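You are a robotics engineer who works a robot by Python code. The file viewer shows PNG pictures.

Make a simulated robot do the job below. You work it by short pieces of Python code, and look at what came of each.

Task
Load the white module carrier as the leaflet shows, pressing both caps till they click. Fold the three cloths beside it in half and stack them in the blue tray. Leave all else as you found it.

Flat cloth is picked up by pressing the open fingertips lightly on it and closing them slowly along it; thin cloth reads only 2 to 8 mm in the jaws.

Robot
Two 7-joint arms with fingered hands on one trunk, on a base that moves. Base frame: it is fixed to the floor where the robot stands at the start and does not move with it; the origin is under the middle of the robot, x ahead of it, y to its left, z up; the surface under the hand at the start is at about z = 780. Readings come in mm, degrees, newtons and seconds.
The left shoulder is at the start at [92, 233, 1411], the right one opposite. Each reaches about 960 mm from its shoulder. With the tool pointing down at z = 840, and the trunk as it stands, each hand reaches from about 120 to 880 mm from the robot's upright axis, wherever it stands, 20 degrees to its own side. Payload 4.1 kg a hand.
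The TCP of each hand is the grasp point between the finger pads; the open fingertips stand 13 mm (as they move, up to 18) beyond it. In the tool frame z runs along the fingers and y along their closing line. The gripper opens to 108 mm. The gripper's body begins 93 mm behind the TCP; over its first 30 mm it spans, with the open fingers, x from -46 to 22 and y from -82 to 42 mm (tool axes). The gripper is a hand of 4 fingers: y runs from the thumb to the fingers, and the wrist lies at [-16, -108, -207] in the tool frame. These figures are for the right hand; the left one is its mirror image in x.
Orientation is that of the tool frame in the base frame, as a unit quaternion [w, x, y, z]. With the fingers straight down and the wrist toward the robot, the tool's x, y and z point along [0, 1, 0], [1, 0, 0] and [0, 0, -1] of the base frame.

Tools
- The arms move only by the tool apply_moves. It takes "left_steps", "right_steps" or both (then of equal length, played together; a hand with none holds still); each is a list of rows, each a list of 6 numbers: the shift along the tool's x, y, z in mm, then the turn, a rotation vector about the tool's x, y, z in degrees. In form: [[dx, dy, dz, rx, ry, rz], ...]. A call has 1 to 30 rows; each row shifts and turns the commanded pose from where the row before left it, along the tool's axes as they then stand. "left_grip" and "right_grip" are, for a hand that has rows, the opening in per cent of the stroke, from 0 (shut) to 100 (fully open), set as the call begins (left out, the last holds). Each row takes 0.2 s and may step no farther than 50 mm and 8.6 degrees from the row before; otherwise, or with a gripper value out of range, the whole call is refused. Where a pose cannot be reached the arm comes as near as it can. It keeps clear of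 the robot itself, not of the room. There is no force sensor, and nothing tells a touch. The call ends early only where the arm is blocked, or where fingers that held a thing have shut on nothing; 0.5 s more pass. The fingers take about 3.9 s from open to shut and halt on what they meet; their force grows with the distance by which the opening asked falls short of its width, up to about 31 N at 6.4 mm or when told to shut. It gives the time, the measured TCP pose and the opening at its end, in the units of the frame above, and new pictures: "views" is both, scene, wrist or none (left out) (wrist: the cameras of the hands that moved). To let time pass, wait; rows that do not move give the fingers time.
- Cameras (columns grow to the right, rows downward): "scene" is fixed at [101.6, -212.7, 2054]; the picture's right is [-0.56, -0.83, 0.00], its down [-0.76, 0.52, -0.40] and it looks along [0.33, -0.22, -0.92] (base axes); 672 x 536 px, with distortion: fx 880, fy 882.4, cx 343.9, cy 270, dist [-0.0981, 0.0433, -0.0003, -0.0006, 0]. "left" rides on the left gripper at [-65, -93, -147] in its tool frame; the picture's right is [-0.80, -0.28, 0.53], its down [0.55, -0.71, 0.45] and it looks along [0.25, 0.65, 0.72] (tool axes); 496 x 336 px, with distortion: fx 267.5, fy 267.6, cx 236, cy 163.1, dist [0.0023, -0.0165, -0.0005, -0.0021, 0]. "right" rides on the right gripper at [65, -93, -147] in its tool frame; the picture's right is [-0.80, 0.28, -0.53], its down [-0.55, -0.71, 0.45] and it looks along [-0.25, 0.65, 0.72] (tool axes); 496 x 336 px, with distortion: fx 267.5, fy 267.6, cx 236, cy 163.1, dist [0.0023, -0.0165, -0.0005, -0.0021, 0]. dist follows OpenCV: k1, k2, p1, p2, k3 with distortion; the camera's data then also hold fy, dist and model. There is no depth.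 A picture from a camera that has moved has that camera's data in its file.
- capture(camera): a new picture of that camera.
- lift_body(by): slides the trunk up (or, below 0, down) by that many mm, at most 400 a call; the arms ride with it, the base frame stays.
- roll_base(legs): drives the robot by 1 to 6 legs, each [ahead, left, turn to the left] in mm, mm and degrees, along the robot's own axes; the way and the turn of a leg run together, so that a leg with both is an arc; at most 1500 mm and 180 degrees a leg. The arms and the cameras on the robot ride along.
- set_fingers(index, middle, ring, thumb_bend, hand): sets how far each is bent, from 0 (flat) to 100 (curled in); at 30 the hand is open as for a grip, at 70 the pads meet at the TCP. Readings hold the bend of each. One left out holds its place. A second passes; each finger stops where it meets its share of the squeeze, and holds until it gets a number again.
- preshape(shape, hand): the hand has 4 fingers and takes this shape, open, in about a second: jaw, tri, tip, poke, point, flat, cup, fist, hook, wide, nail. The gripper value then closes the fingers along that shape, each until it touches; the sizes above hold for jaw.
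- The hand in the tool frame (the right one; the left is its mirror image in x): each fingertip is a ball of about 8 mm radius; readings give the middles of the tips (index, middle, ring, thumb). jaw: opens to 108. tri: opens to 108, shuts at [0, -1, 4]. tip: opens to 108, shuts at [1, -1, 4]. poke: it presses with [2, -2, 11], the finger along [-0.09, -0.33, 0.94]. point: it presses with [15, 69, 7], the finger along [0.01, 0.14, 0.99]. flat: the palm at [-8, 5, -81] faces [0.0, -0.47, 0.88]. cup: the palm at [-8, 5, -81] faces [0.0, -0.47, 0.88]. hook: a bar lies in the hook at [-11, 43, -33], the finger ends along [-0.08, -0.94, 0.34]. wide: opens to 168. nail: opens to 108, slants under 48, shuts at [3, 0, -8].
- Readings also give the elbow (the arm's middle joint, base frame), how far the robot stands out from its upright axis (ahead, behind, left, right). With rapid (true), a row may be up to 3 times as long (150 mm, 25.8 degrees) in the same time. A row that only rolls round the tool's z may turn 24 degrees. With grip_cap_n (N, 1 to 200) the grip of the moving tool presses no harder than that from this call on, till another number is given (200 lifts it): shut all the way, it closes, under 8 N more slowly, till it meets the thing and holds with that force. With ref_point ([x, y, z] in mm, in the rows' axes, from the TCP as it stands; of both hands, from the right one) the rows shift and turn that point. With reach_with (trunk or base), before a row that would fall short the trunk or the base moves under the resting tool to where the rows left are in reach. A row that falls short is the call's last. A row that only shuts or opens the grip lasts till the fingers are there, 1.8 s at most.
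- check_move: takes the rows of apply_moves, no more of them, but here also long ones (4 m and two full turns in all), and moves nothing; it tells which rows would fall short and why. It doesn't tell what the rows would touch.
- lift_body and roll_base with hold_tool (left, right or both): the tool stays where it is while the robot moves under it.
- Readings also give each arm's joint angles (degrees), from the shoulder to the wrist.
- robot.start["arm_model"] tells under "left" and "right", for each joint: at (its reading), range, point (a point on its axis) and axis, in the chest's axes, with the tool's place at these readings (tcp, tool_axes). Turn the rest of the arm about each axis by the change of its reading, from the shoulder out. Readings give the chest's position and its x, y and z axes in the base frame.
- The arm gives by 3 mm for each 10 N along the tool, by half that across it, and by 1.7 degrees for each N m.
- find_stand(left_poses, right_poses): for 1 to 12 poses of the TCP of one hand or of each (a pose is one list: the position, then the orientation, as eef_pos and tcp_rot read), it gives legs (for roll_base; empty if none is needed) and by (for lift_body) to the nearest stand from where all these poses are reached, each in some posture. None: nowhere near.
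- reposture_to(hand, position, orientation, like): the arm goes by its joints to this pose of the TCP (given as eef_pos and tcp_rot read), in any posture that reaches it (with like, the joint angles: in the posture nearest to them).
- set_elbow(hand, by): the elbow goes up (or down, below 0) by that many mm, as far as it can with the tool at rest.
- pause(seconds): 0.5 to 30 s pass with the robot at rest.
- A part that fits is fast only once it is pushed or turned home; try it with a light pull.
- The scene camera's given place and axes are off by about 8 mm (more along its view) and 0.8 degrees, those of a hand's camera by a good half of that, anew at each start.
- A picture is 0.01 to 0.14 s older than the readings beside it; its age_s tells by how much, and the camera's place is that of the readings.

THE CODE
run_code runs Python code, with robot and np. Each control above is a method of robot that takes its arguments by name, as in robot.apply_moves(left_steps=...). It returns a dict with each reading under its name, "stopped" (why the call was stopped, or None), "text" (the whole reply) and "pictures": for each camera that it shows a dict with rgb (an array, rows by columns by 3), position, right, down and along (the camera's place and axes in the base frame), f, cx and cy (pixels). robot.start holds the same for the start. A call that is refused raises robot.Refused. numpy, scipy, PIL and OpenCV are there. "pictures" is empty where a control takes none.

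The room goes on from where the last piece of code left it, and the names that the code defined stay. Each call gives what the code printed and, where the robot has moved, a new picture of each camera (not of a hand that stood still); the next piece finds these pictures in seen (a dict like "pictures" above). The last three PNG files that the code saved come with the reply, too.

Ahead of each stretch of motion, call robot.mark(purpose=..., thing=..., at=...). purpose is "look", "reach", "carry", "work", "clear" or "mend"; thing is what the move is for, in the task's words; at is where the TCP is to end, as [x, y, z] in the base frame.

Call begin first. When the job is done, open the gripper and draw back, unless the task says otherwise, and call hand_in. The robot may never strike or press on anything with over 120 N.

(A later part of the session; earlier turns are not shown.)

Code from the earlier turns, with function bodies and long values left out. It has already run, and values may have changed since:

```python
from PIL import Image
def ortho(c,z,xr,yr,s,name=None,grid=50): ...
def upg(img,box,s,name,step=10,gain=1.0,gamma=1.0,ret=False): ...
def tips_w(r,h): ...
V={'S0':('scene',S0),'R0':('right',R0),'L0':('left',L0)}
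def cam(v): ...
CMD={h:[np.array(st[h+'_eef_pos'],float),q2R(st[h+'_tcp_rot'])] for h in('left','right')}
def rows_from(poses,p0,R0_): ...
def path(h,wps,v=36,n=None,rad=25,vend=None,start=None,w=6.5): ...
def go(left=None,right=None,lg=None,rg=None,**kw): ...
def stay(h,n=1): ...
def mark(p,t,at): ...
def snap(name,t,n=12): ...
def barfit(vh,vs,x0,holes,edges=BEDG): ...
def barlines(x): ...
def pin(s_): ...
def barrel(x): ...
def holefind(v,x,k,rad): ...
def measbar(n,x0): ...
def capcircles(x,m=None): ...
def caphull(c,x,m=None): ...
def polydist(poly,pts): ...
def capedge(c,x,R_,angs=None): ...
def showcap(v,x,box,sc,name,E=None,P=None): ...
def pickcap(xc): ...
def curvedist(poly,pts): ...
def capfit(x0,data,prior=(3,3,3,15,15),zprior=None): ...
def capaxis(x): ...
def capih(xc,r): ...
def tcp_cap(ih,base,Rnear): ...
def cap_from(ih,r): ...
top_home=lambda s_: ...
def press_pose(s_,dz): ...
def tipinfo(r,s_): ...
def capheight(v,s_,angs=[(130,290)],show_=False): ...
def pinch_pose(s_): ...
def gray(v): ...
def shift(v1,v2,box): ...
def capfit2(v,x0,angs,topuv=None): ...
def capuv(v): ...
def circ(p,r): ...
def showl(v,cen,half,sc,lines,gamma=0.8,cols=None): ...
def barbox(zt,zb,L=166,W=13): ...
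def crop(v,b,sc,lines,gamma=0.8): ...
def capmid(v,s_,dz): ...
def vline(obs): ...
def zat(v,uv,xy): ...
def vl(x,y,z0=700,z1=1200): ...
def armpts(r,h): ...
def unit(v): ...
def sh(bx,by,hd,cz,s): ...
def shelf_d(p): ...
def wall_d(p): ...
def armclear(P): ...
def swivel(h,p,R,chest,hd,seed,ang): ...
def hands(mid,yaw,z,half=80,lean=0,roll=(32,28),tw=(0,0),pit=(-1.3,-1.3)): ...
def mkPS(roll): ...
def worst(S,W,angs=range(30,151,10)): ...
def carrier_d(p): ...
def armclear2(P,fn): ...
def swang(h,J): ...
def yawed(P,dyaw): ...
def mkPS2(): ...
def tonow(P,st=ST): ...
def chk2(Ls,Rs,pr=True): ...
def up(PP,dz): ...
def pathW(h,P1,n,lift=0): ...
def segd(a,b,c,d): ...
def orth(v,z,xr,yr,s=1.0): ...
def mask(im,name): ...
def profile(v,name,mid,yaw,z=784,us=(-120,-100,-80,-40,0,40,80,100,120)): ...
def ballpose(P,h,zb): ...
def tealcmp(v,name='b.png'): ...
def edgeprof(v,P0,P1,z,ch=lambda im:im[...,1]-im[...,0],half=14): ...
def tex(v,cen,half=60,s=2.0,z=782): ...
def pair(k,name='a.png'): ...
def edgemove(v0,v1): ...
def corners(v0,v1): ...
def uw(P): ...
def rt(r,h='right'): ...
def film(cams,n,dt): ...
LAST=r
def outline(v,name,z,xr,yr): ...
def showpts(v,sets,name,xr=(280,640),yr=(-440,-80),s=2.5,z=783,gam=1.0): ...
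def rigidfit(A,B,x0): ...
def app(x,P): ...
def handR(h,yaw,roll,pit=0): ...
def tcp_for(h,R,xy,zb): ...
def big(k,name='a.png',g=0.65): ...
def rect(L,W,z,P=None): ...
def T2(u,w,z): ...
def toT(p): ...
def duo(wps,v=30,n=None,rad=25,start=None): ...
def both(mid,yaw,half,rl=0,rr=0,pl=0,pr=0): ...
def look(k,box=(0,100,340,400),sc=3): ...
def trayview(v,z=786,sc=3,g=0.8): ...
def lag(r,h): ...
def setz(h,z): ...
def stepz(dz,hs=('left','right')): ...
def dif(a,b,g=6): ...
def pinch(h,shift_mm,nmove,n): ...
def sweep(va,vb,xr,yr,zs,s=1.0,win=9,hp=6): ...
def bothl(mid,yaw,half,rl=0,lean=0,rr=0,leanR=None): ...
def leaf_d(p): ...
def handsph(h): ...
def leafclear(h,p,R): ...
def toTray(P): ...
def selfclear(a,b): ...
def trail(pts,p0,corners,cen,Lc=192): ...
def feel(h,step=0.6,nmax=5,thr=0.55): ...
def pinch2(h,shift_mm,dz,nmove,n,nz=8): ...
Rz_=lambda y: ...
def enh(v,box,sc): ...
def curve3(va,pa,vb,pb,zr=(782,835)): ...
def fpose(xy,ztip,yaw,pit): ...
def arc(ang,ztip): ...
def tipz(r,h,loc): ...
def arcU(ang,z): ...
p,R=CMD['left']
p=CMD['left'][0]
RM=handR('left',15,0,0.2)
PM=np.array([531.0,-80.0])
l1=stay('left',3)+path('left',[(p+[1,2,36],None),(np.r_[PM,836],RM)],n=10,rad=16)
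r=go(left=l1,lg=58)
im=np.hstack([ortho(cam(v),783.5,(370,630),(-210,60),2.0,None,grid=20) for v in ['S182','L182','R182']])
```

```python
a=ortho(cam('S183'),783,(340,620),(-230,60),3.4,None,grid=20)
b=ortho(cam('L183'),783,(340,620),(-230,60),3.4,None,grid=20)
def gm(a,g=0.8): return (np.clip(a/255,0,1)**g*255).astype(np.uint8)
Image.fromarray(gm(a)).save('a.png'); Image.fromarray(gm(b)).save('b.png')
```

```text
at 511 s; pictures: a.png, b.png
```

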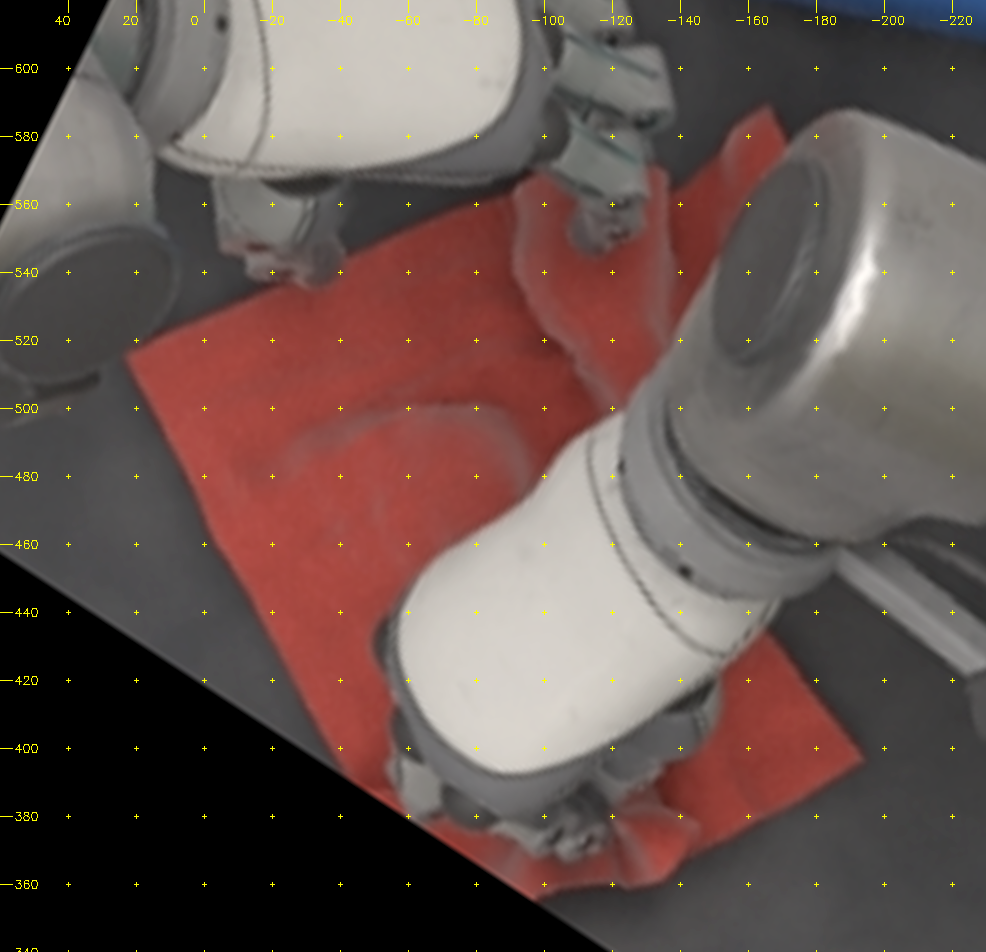

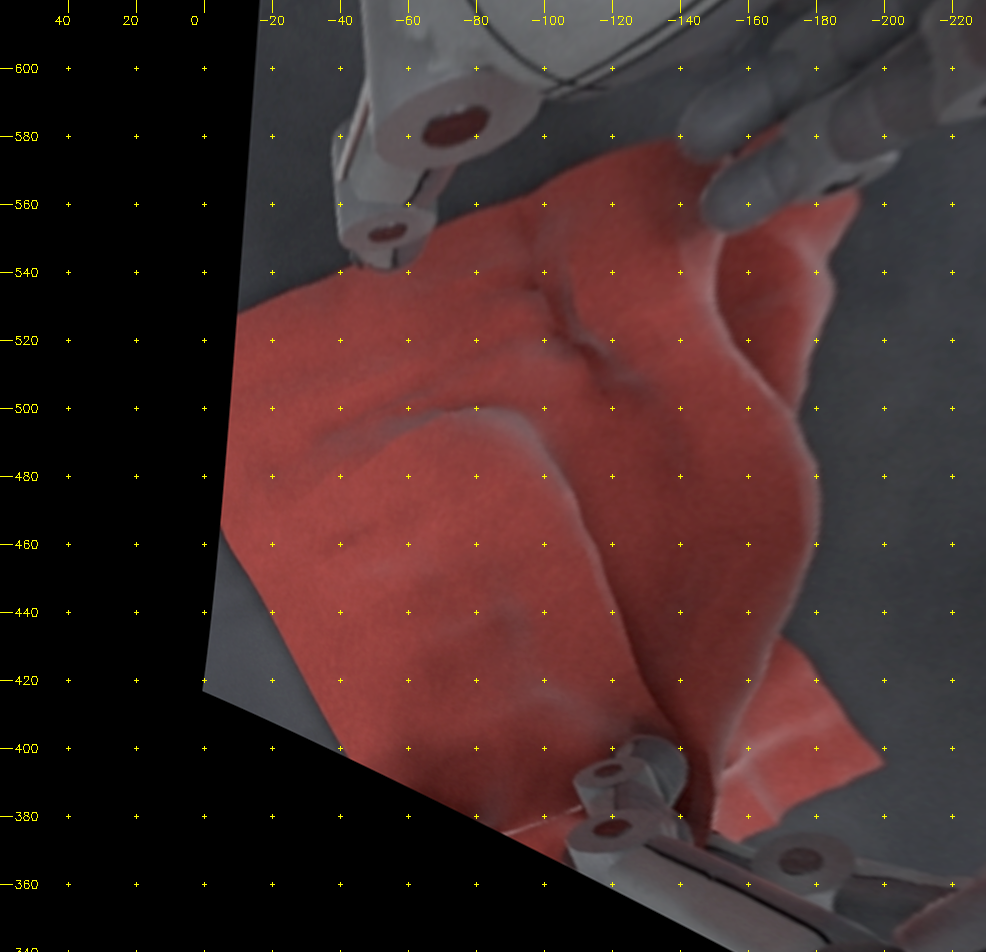

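```python
for yaw in (15,18,21):
    RM=handR('left',yaw,0,0.2); d=RM[:,1]; th=np.array([519,-75,0.])
    p=th+d*30-RM[:,0]*3.4; p[2]=795.5
    print(yaw,p,selfclear((p,RM),tuple(CMD['right'])), 'idx',(p+RM@np.array([-7.6,30,4.7])).round(0),'mid',(p+RM@np.array([8.9,30,4.7])).round(0))
    ps=path('left',[(p+[0,0,25],RM),(p,RM)],v=14)
    r=robot.check_move(left_steps=rows_from(ps,*CMD['left'])); print(r['text'][:300])
```

```text
15 [ 523.48 -104.86  795.5 ] 24.687847153038632 idx [ 524. -136.  791.] mid [ 540. -132.  791.]
every row is in reach
left fingertips at the last pose, as now bent (base frame): [[526.0, -144.0, 790.0], [542.0, -140.0, 790.0], [561.0, -135.0, 794.0], [518.0, -65.0, 791.0]]
18 [ 525.04 -104.58  795.5 ] 20.312195461449512 idx [ 527. -135.  791.] mid [ 543. -130.  791.]
every row is in reach
left fingertips at the last pose, as now bent (base frame): [[530.0, -144.0, 790.0], [546.0, -138.0, 790.0], [564.0, -133.0, 794.0], [517.0, -66.0, 791.0]]
21 [ 526.58 -104.23  795.5 ] 16.110549922604868 idx [ 530. -135.  791.] mid [ 546. -129.  791.]
every row is in reach
left fingertips at the last pose, as now bent (base frame): [[533.0, -143.0, 790.0], [549.0, -137.0, 790.0], [567.0, -130.0, 794.0], [517.0, -66.0, 791.0]]
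at 511 s; pictures: scene
```

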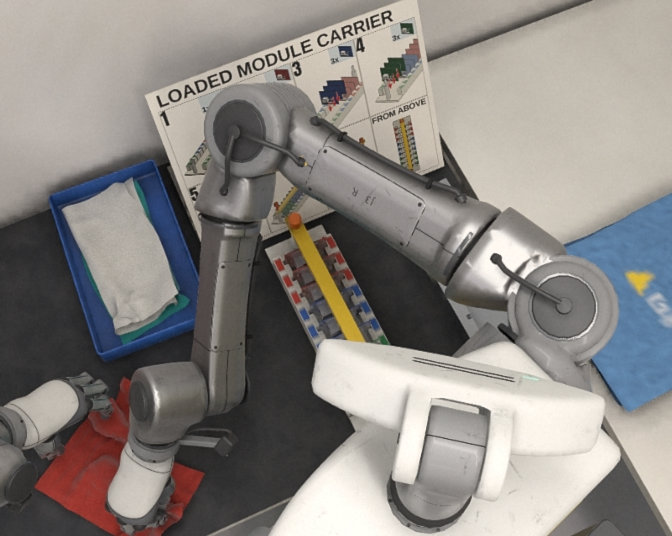

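```python
CL='red'
RM=handR('left',17,0,0.2); d=RM[:,1]; th=np.array([520,-77,0.])
p=th+d*27.5-RM[:,0]*3.4; p[2]=797.0
print(p)
mark('reach','red cloth',p)
ps=path('left',[(p+[0,0,28],RM),(p,RM)],v=9,rad=12); print(len(ps))
r=go(left=ps,lg=36)
print(tips_w(r,'left'))
look(184,box=(0,330,260,536),sc=4)
```

```text
[ 524.79 -104.29  797.  ]
10
left t 513.2 pos [ 525.3 -104.4  796.3] err [ 0.51 -0.11 -0.7 ] roterr [ 0.06 -0.19  0.45] w 37.8 q [  67.   71. -109.  127.   60.  -17.   -2.]
[[ 525.22 -132.98  791.1 ]
 [ 542.21 -127.31  791.95]
 [ 558.31 -123.49  796.59]
 [ 518.61  -76.32  792.53]]
at 513 s; pictures: scene, left, s.png, a.png
```

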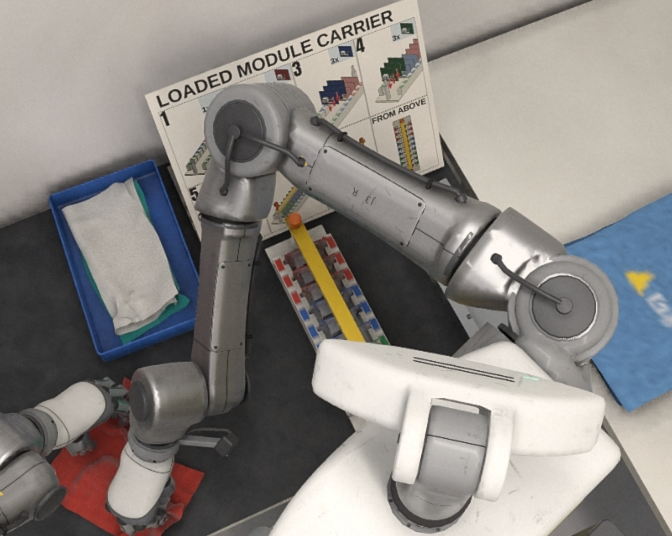

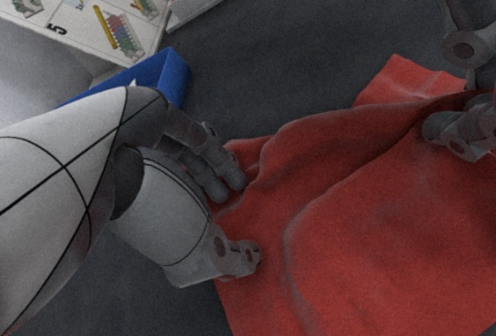

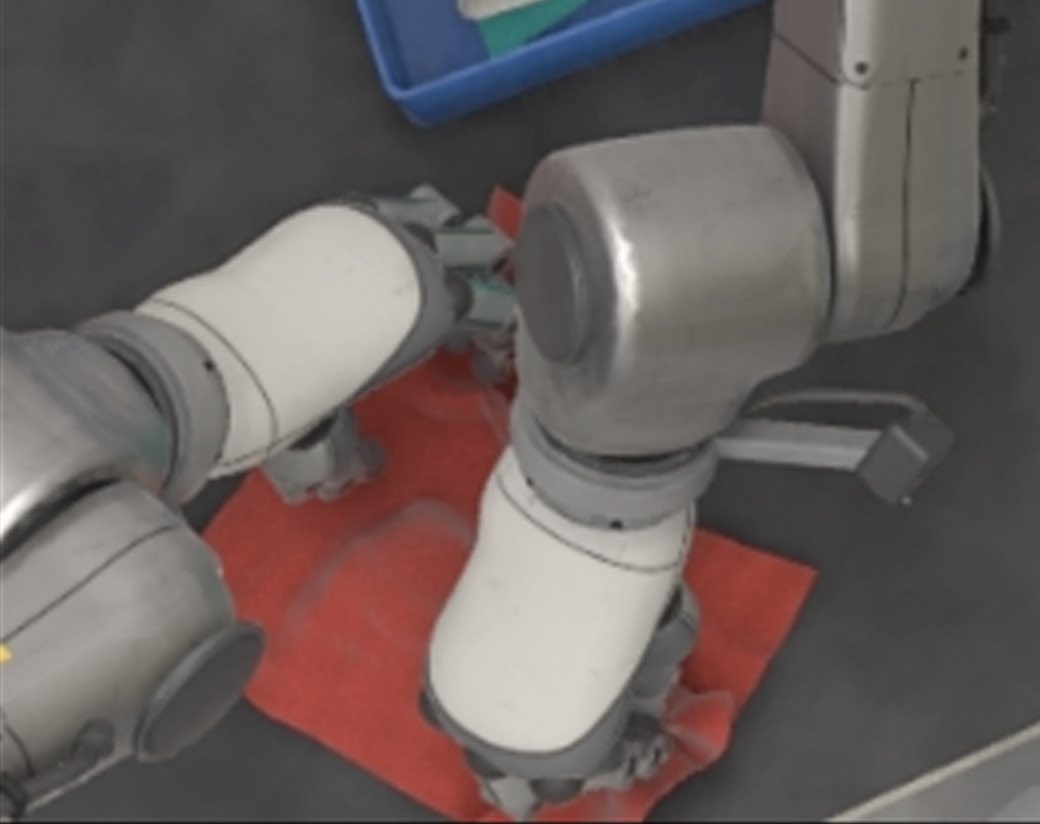

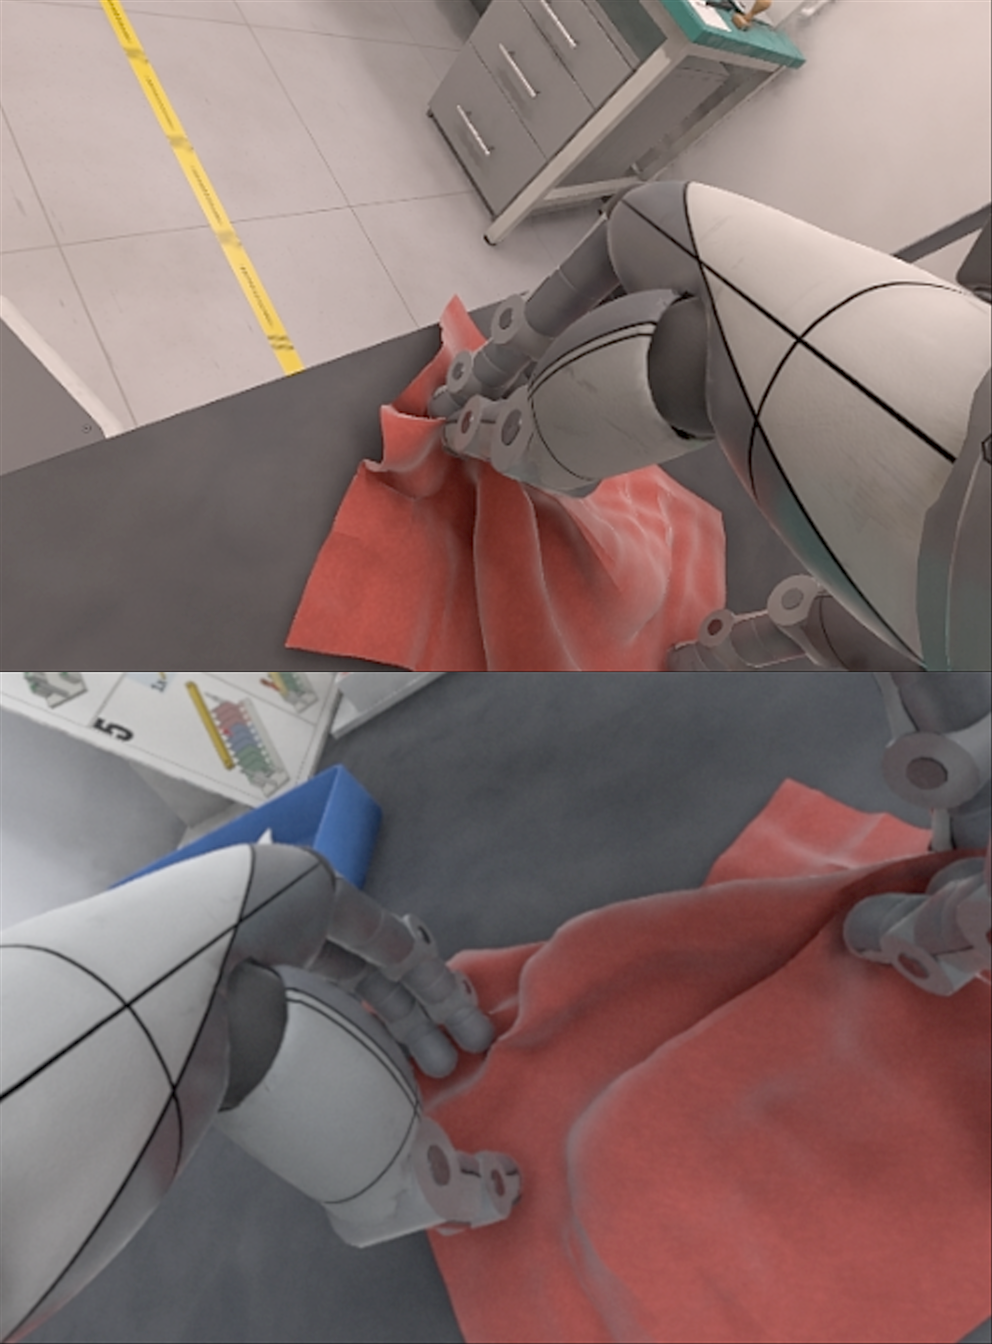

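```python
b,zs=feel('left',step=0.7,nmax=4,thr=0.5)
print(tips_w(LAST,'left'),LAST['left_fingertips'])
snap('L185','left')
Image.fromarray(upg(V['L185'][1]['rgb'],np.array((170,110,370,310)),5,None,0,ret=True,gamma=0.7)).save('a.png')
```

```text
left t 513.9 pos [ 525.1 -104.1  795.1] err [ 0.31  0.19 -1.2 ] roterr [ 0.06 -0.19  0.45] w 38.4 q [  67.   71. -108.  127.   59.  -17.   -2.]
left t 514.6 pos [ 525.1 -104.2  795.1] err [ 0.31  0.09 -0.5 ] roterr [ 0.06 -0.19  0.45] w 38.2 q [  67.   71. -108.  127.   59.  -17.   -2.]
left t 515.3 pos [ 525.1 -104.4  794.3] err [ 0.31 -0.11 -0.6 ] roterr [-0.05 -0.21  0.45] w 38.0 q [  67.   71. -108.  127.   59.  -17.   -2.]
left t 516.0 pos [ 525.2 -104.2  794.1] err [ 0.41  0.09 -0.1 ] roterr [-0.05 -0.21  0.45] w 38.6 q [  67.   71. -109.  127.   59.  -17.   -2.]
baseline -0.7 z [795.1, 795.1, 794.3, 794.1] lag 0.6
[[ 523.96 -132.73  790.17]
 [ 542.11 -127.12  789.8 ]
 [ 558.21 -123.29  794.43]
 [ 518.51  -76.13  790.27]] [[-9.3, 27.0, 3.9], [9.7, 26.8, 4.2], [26.2, 27.7, -0.5], [1.6, -28.8, 3.9]]
at 516 s; pictures: scene, a.png
```

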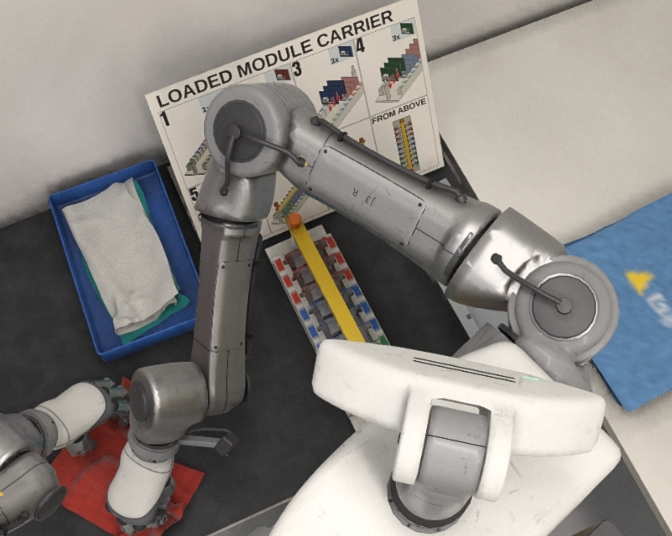

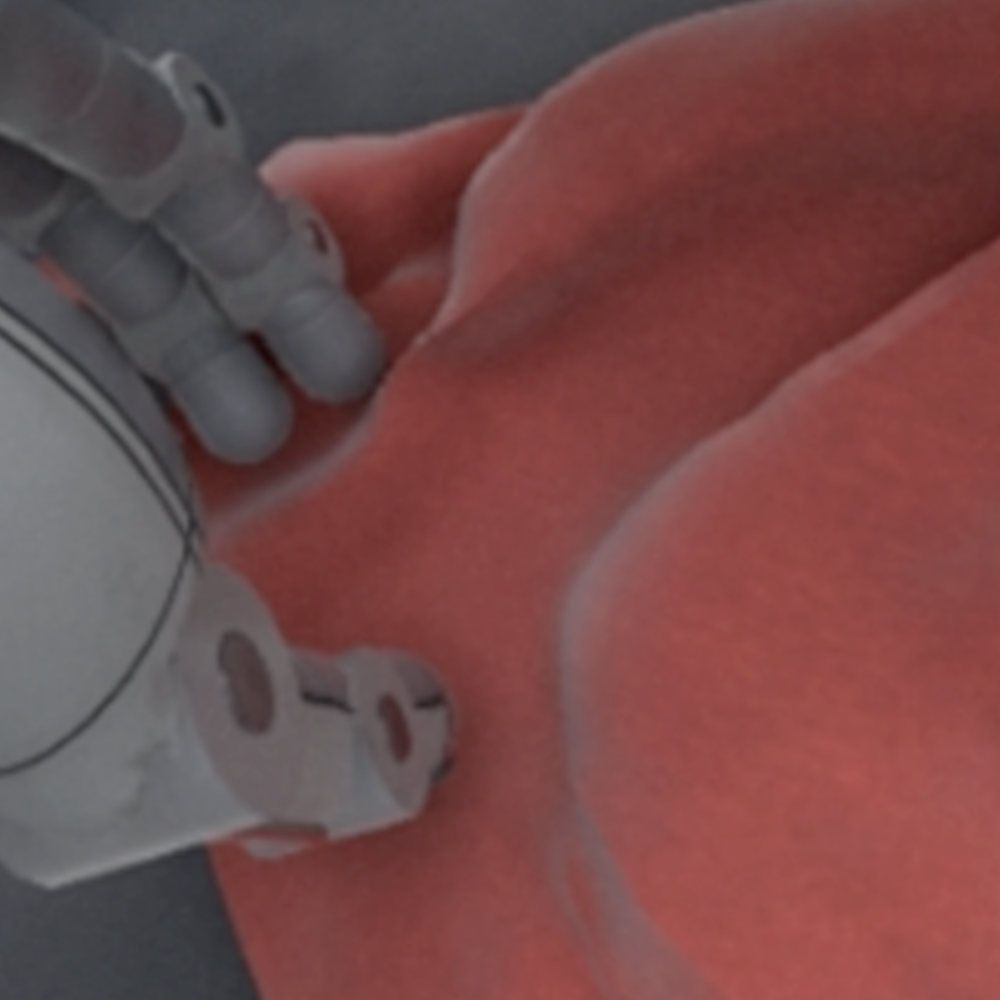

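```python
r=pinch2('left',19.5,0.9,7,9,nz=5)
print(r['stopped'],tips_w(r,'left'),r['left_fingertips'],r['left_bend'])
look(186,box=(0,330,260,536),sc=4)
Image.fromarray(upg(V['L186'][1]['rgb'],np.array((170,110,370,310)),5,None,0,ret=True,gamma=0.7)).save('b.png')
```

```text
left t 518.3 pos [520.  -85.8 794. ] err [ 0.91 -0.16  0.7 ] roterr [-0.18 -0.11  0.45] w 0.0 q [  69.   73. -112.  127.   63.  -14.   -6.]
None [[513.65 -96.76 790.22]
 [530.   -87.21 788.68]
 [546.03 -79.32 793.15]
 [517.71 -84.81 789.6 ]] [[-9.2, 8.7, 3.8], [9.2, 4.2, 5.3], [26.8, 1.2, 0.8], [-1.9, -1.6, 4.4]] [70.0, 70.0, 71.0, 70.0]
at 519 s; pictures: scene, left, s.png, a.png, b.png
```

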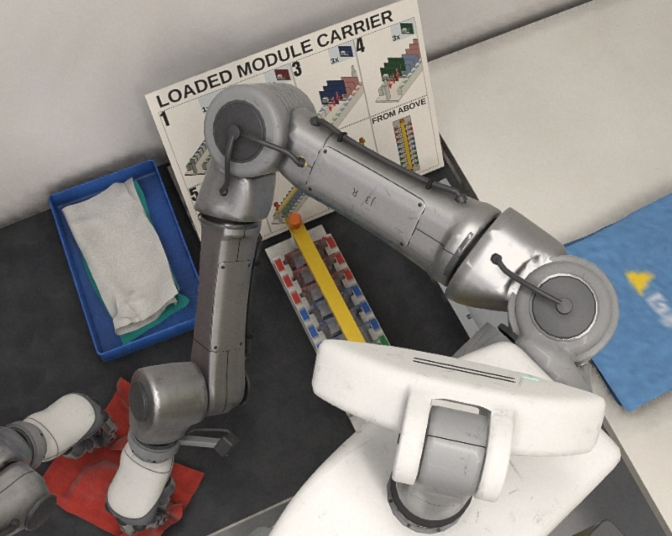

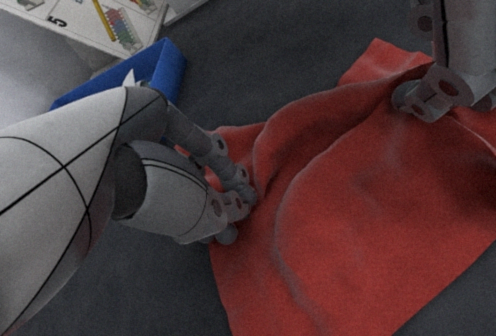

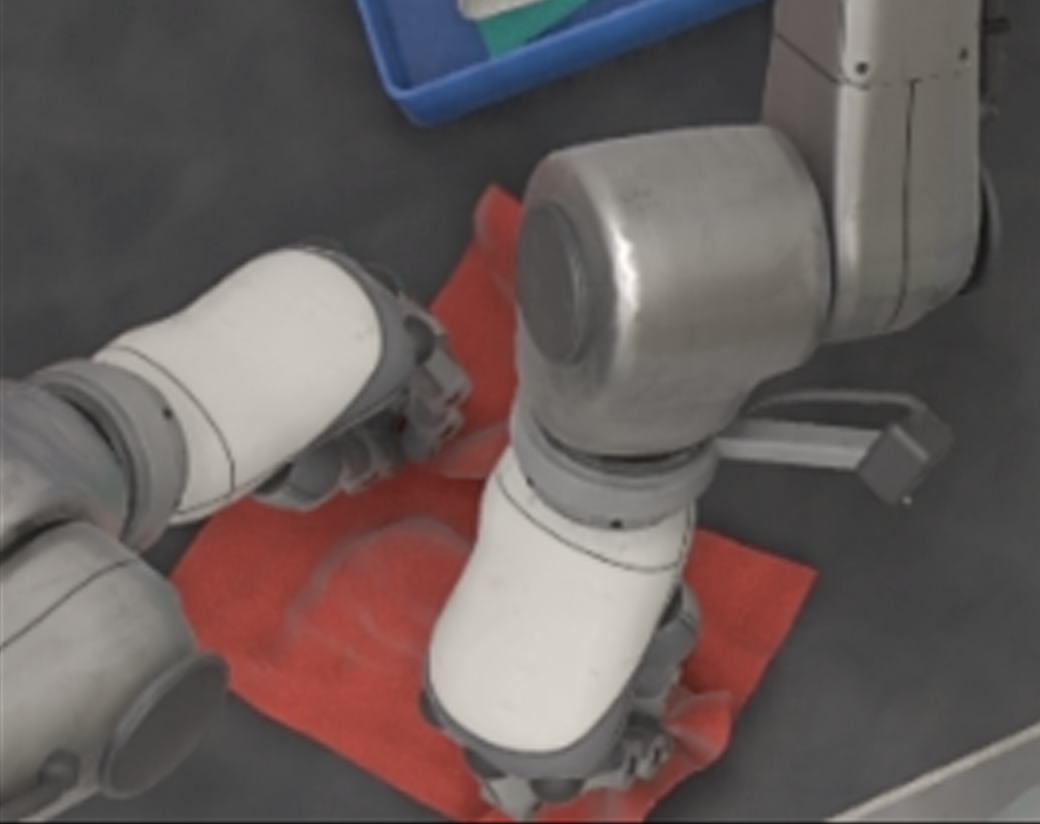

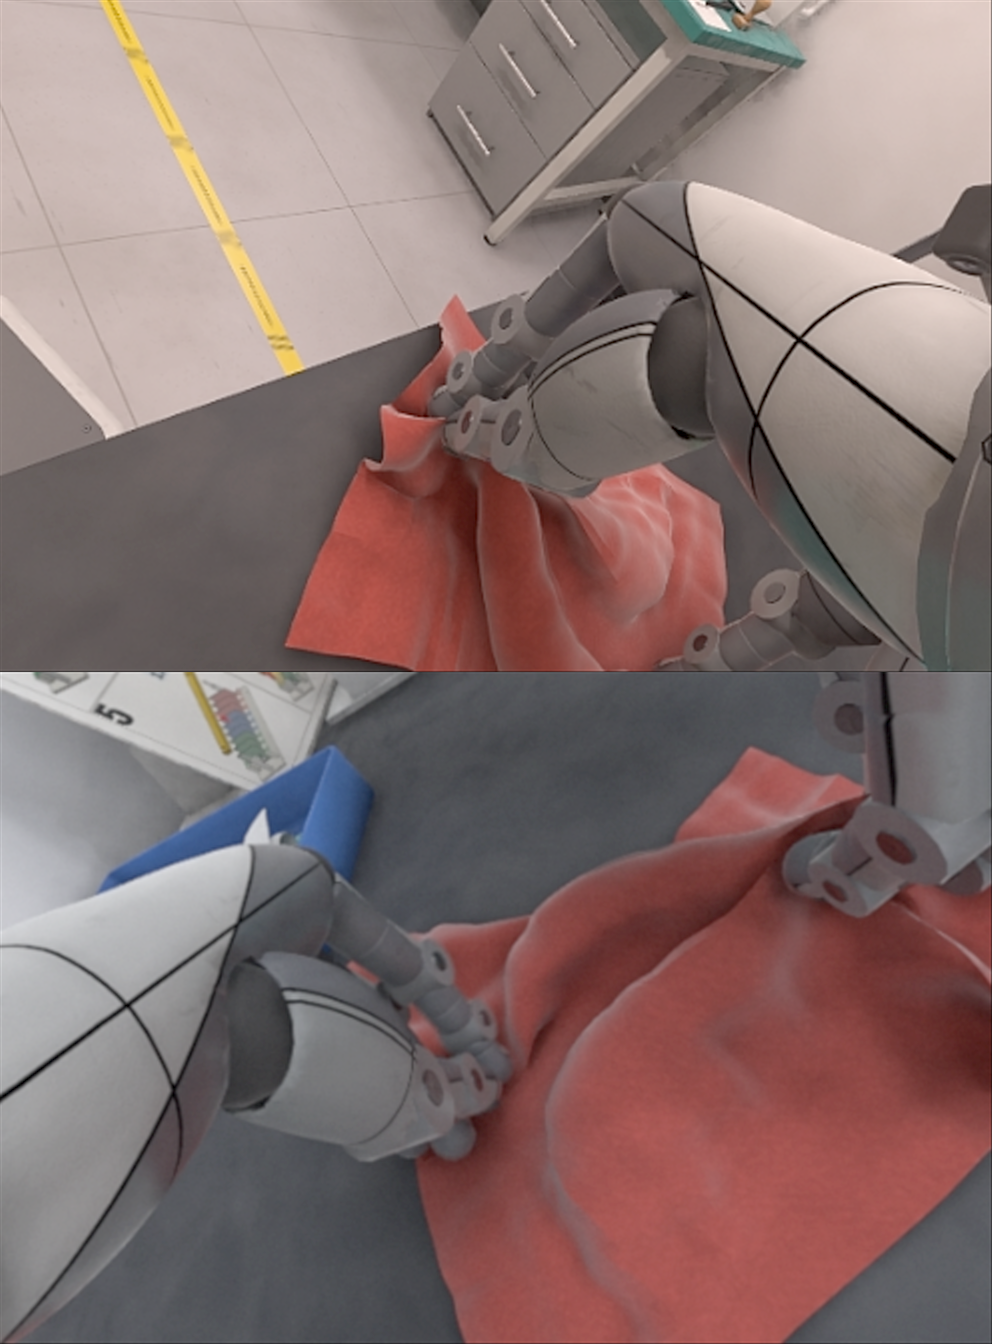

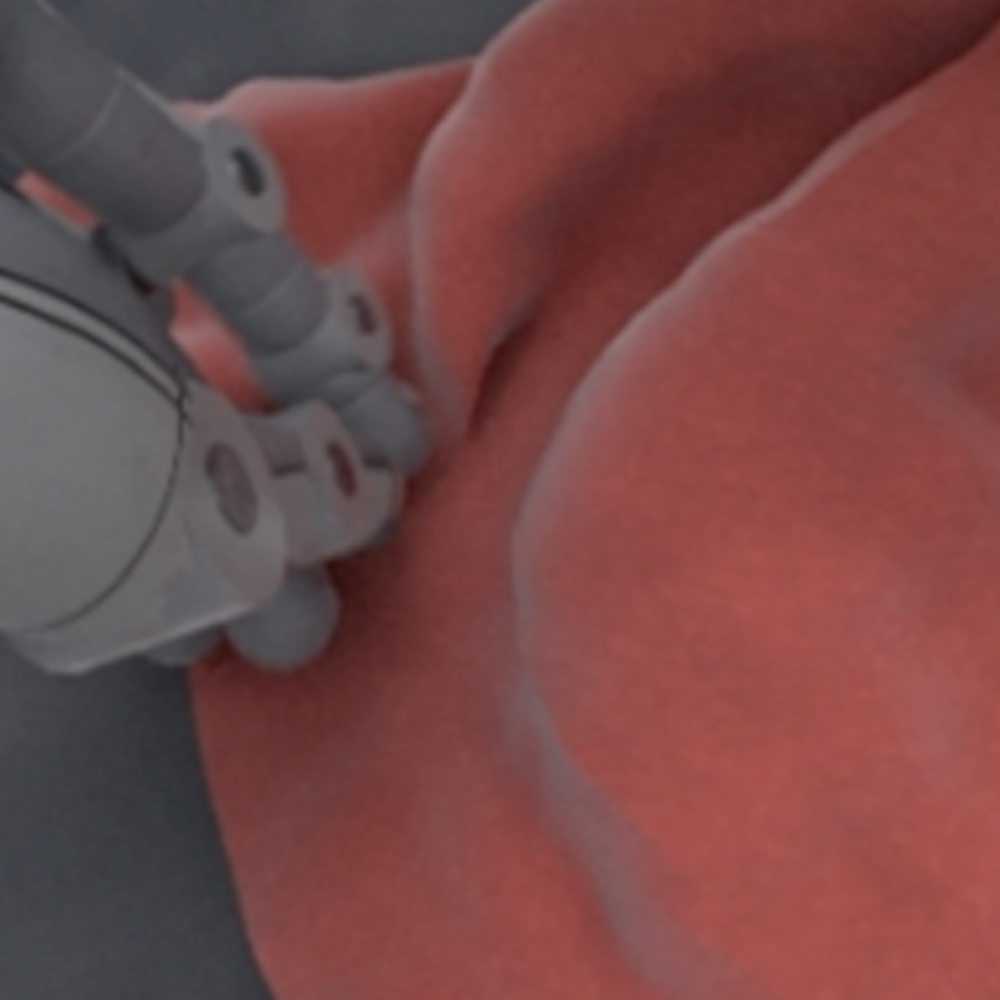

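```python
a=ortho(cam('S186'),783,(420,620),(-200,80),3.4,None,grid=20)
b=ortho(cam('L186'),783,(420,620),(-200,80),3.4,None,grid=20)
Image.fromarray(np.vstack([gm(a),gm(b)])).save('a.png')
```

```text
at 519 s; pictures: a.png
```

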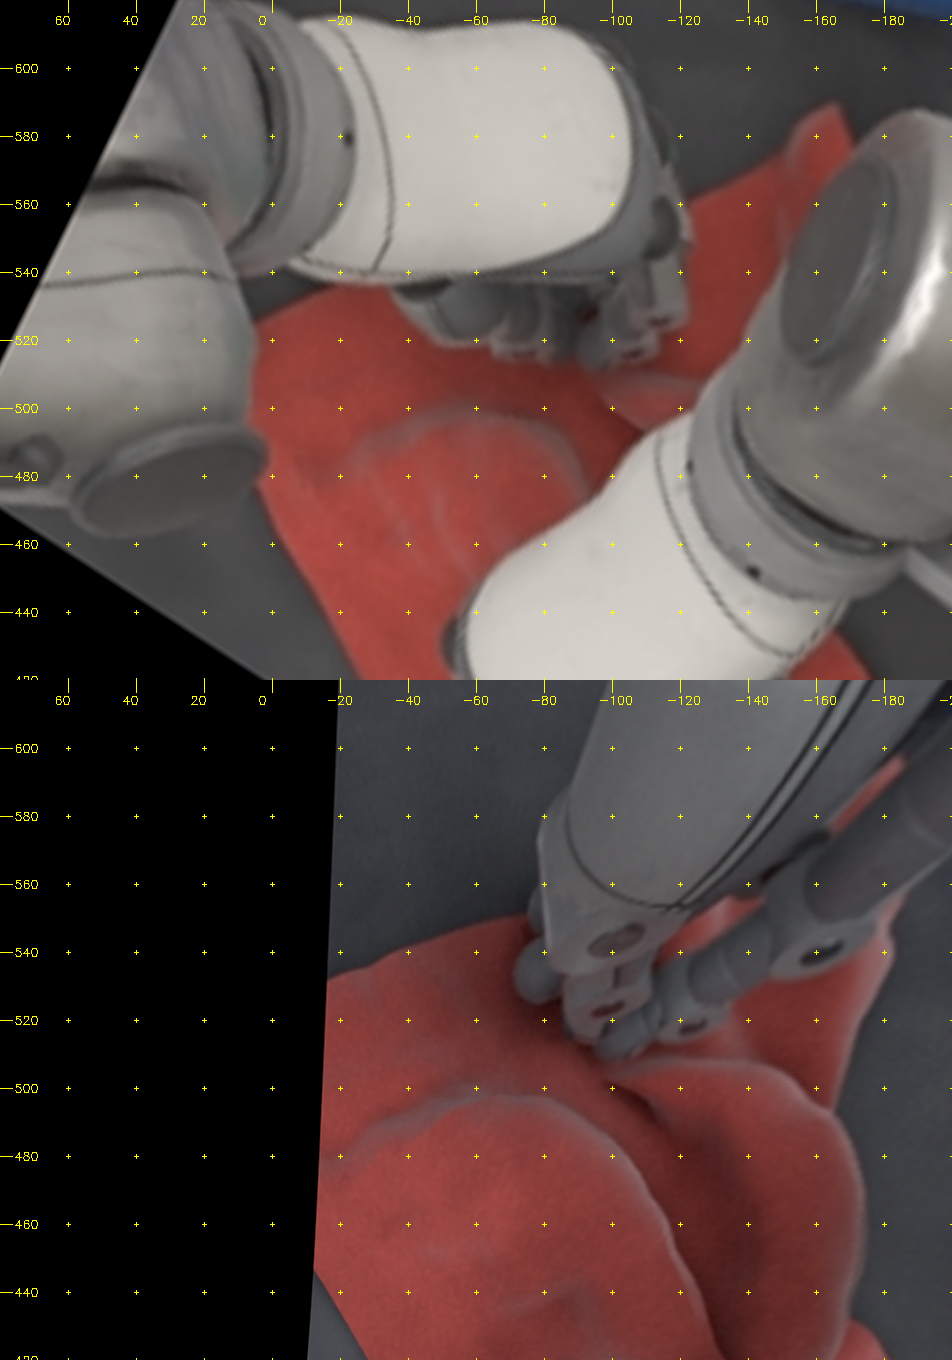

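```python
p,R=CMD['left']
mark('carry','red cloth',p+[0,0,28])
r=go(left=path('left',[(p+[0,0,28],R)],v=9))
print(r['stopped'],r['left_fingertips'])
look(187,box=(0,330,260,536),sc=4)
Image.fromarray(upg(V['L187'][1]['rgb'],np.array((150,110,370,330)),4.5,None,0,ret=True,gamma=0.7)).save('b.png')
```

```text
left t 520.3 pos [519.8 -84.9 819.9] err [ 0.71  0.74 -1.4 ] roterr [-0.05 -0.21  0.45] w 0.0 q [  73.   75. -113.  130.   67.  -15.   -7.]
None [[-11.2, 10.8, 4.0], [9.5, -4.3, 0.8], [27.6, 3.8, 0.1], [-3.3, 3.1, -0.3]]
at 520 s; pictures: scene, left, s.png, a.png, b.png
```

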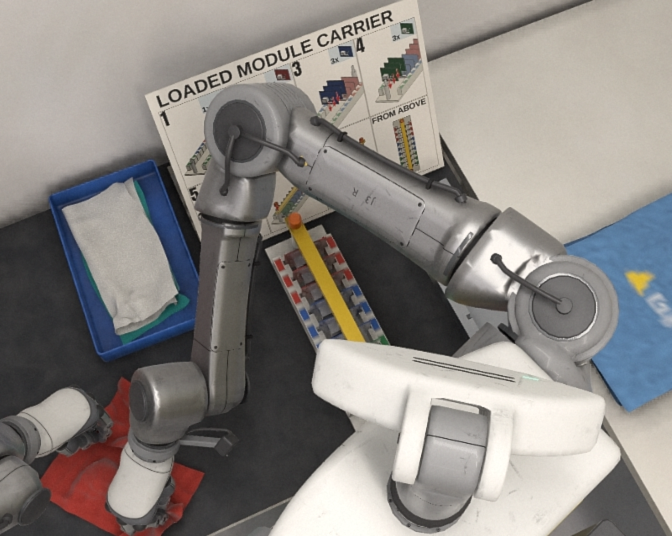

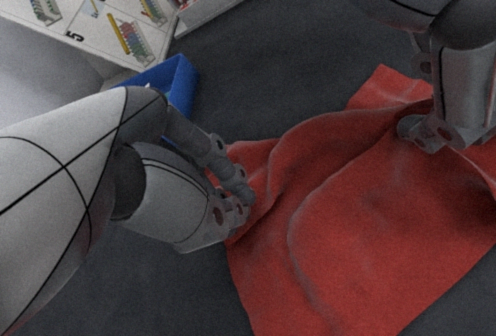

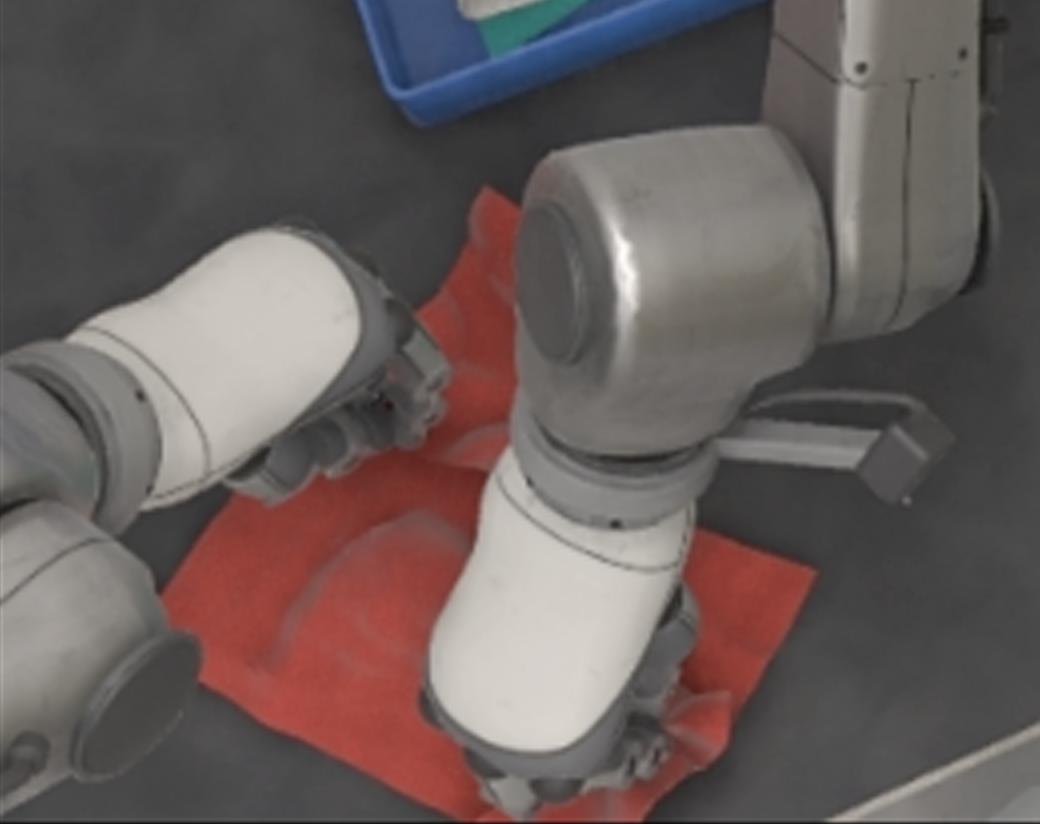

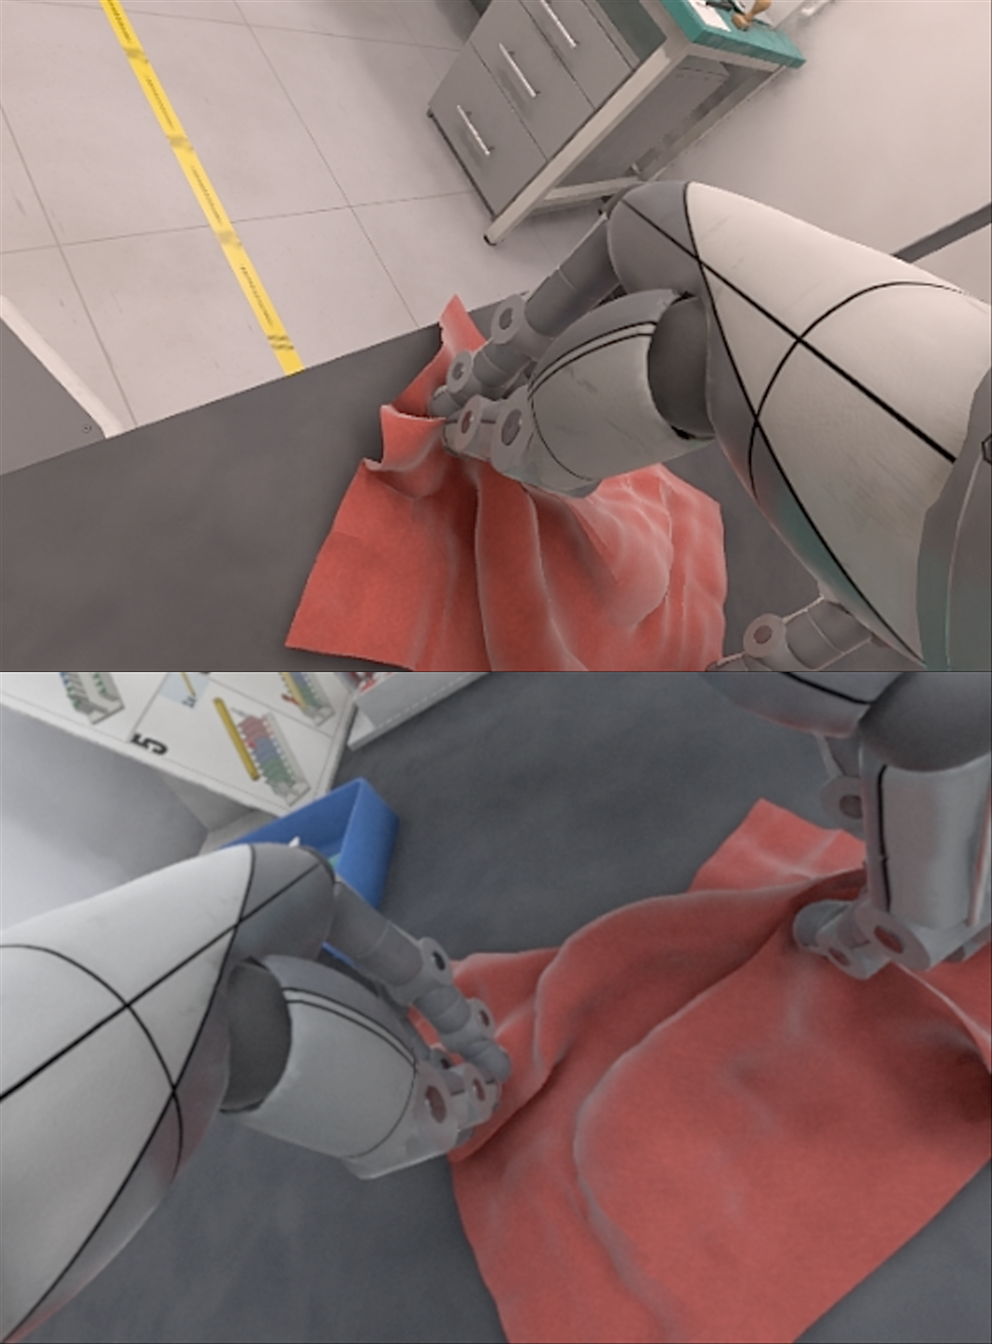

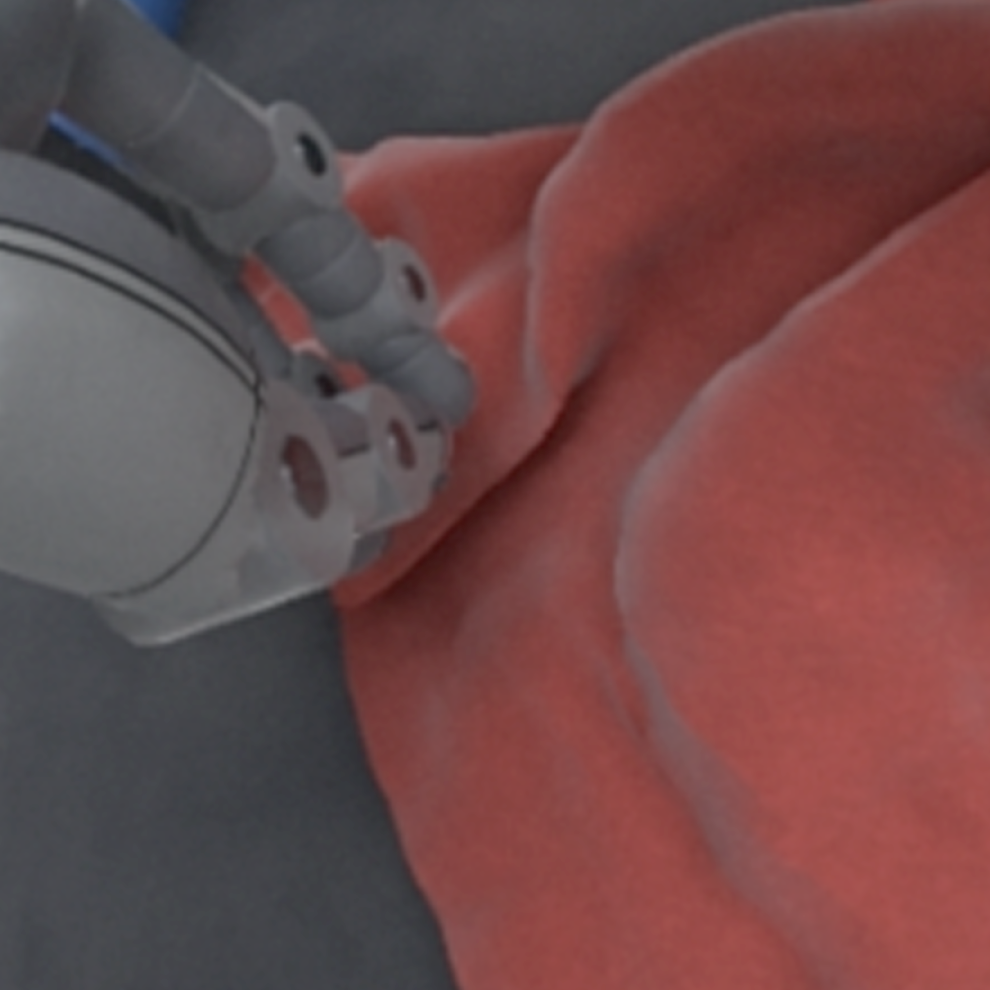

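```python
a=ortho(cam('S187'),783,(420,620),(-200,80),3.4,None,grid=20)
b=ortho(cam('L187'),784,(420,620),(-200,80),3.4,None,grid=20)
Image.fromarray(np.vstack([gm(a),gm(b,0.65)])).save('a.png')
```

```text
at 520 s; pictures: a.png
```

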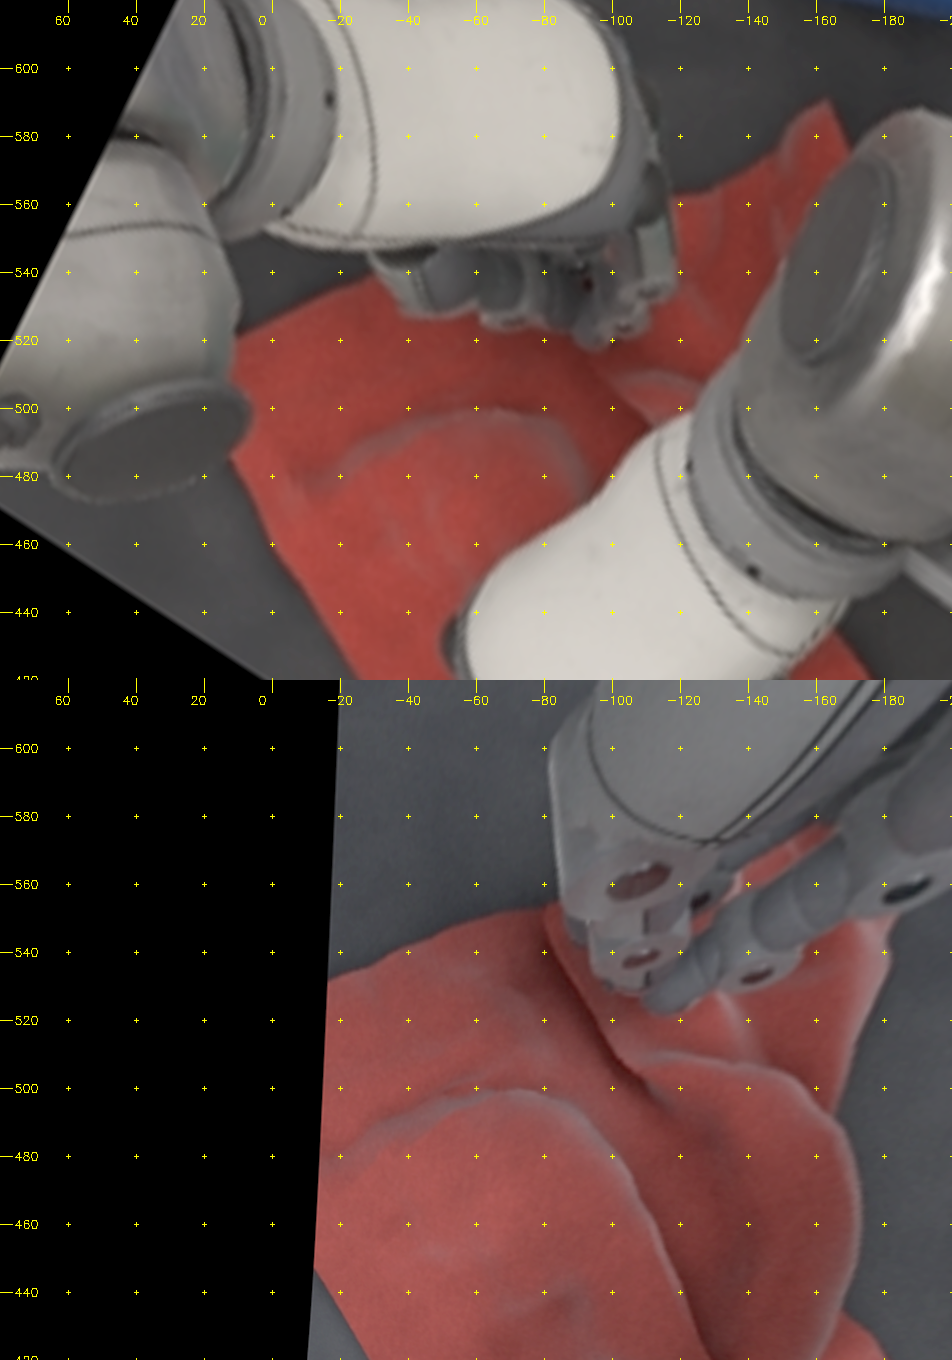

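```python
for pit in (-0.6,0.2,1.0):
    R_=handR('left',20,0,pit); print(pit,[(R_@np.array(t))[2].round(2) for t in ([-7.6,30,4.7],[8.9,30,4.0],[3.4,-30,3.4])])
pit=-0.6 if (handR('left',20,0,-0.6)@np.array([0,-30,0]))[2]<(handR('left',20,0,1.0)@np.array([0,-30,0]))[2] else 1.0
RM=handR('left',20,0,pit); d=RM[:,1]; th=np.array([513,-58.3,0.])
p=th+d*30.5-RM[:,0]*3.4; p[2]=796.3
print(pit,p,selfclear((p,RM),tuple(CMD['right'])))
mark('mend','red cloth',p)
ps=path('left',[(p+[0,0,22],RM)],n=5)+path('left',[(p,RM)],v=7,start=(p+[0,0,22],RM)); print(len(ps))
r=go(left=ps,lg=42)
print(r['stopped'],tips_w(r,'left'),r['left_fingertips'])
snap('L188','left')
Image.fromarray(upg(V['L188'][1]['rgb'],np.array((150,110,370,330)),4.5,None,0,ret=True,gamma=0.7)).save('b.png')
```

```text
-0.6 [np.float64(-4.39), np.float64(-3.69), np.float64(-3.71)]
0.2 [np.float64(-4.8), np.float64(-4.1), np.float64(-3.3)]
1.0 [np.float64(-5.22), np.float64(-4.52), np.float64(-2.88)]
-0.6 [520.24 -88.12 796.3 ] 27.008903133581185
10
left t 522.8 pos [520.3 -88.  794.7] err [ 0.06  0.12 -1.6 ] roterr [ 0.06 -0.21  0.19] w 45.0 q [  64.   74. -107.  127.   57.  -16.    1.]
None [[ 522.27 -118.59  790.01]
 [ 539.92 -113.6   791.06]
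 [ 555.75 -108.5   794.7 ]
 [ 513.11  -58.62  792.7 ]] [[-8.5, 29.4, 5.0], [9.8, 30.7, 3.9], [26.4, 31.3, 0.2], [3.2, -30.1, 1.7]]
at 523 s; pictures: scene, left, b.png
```

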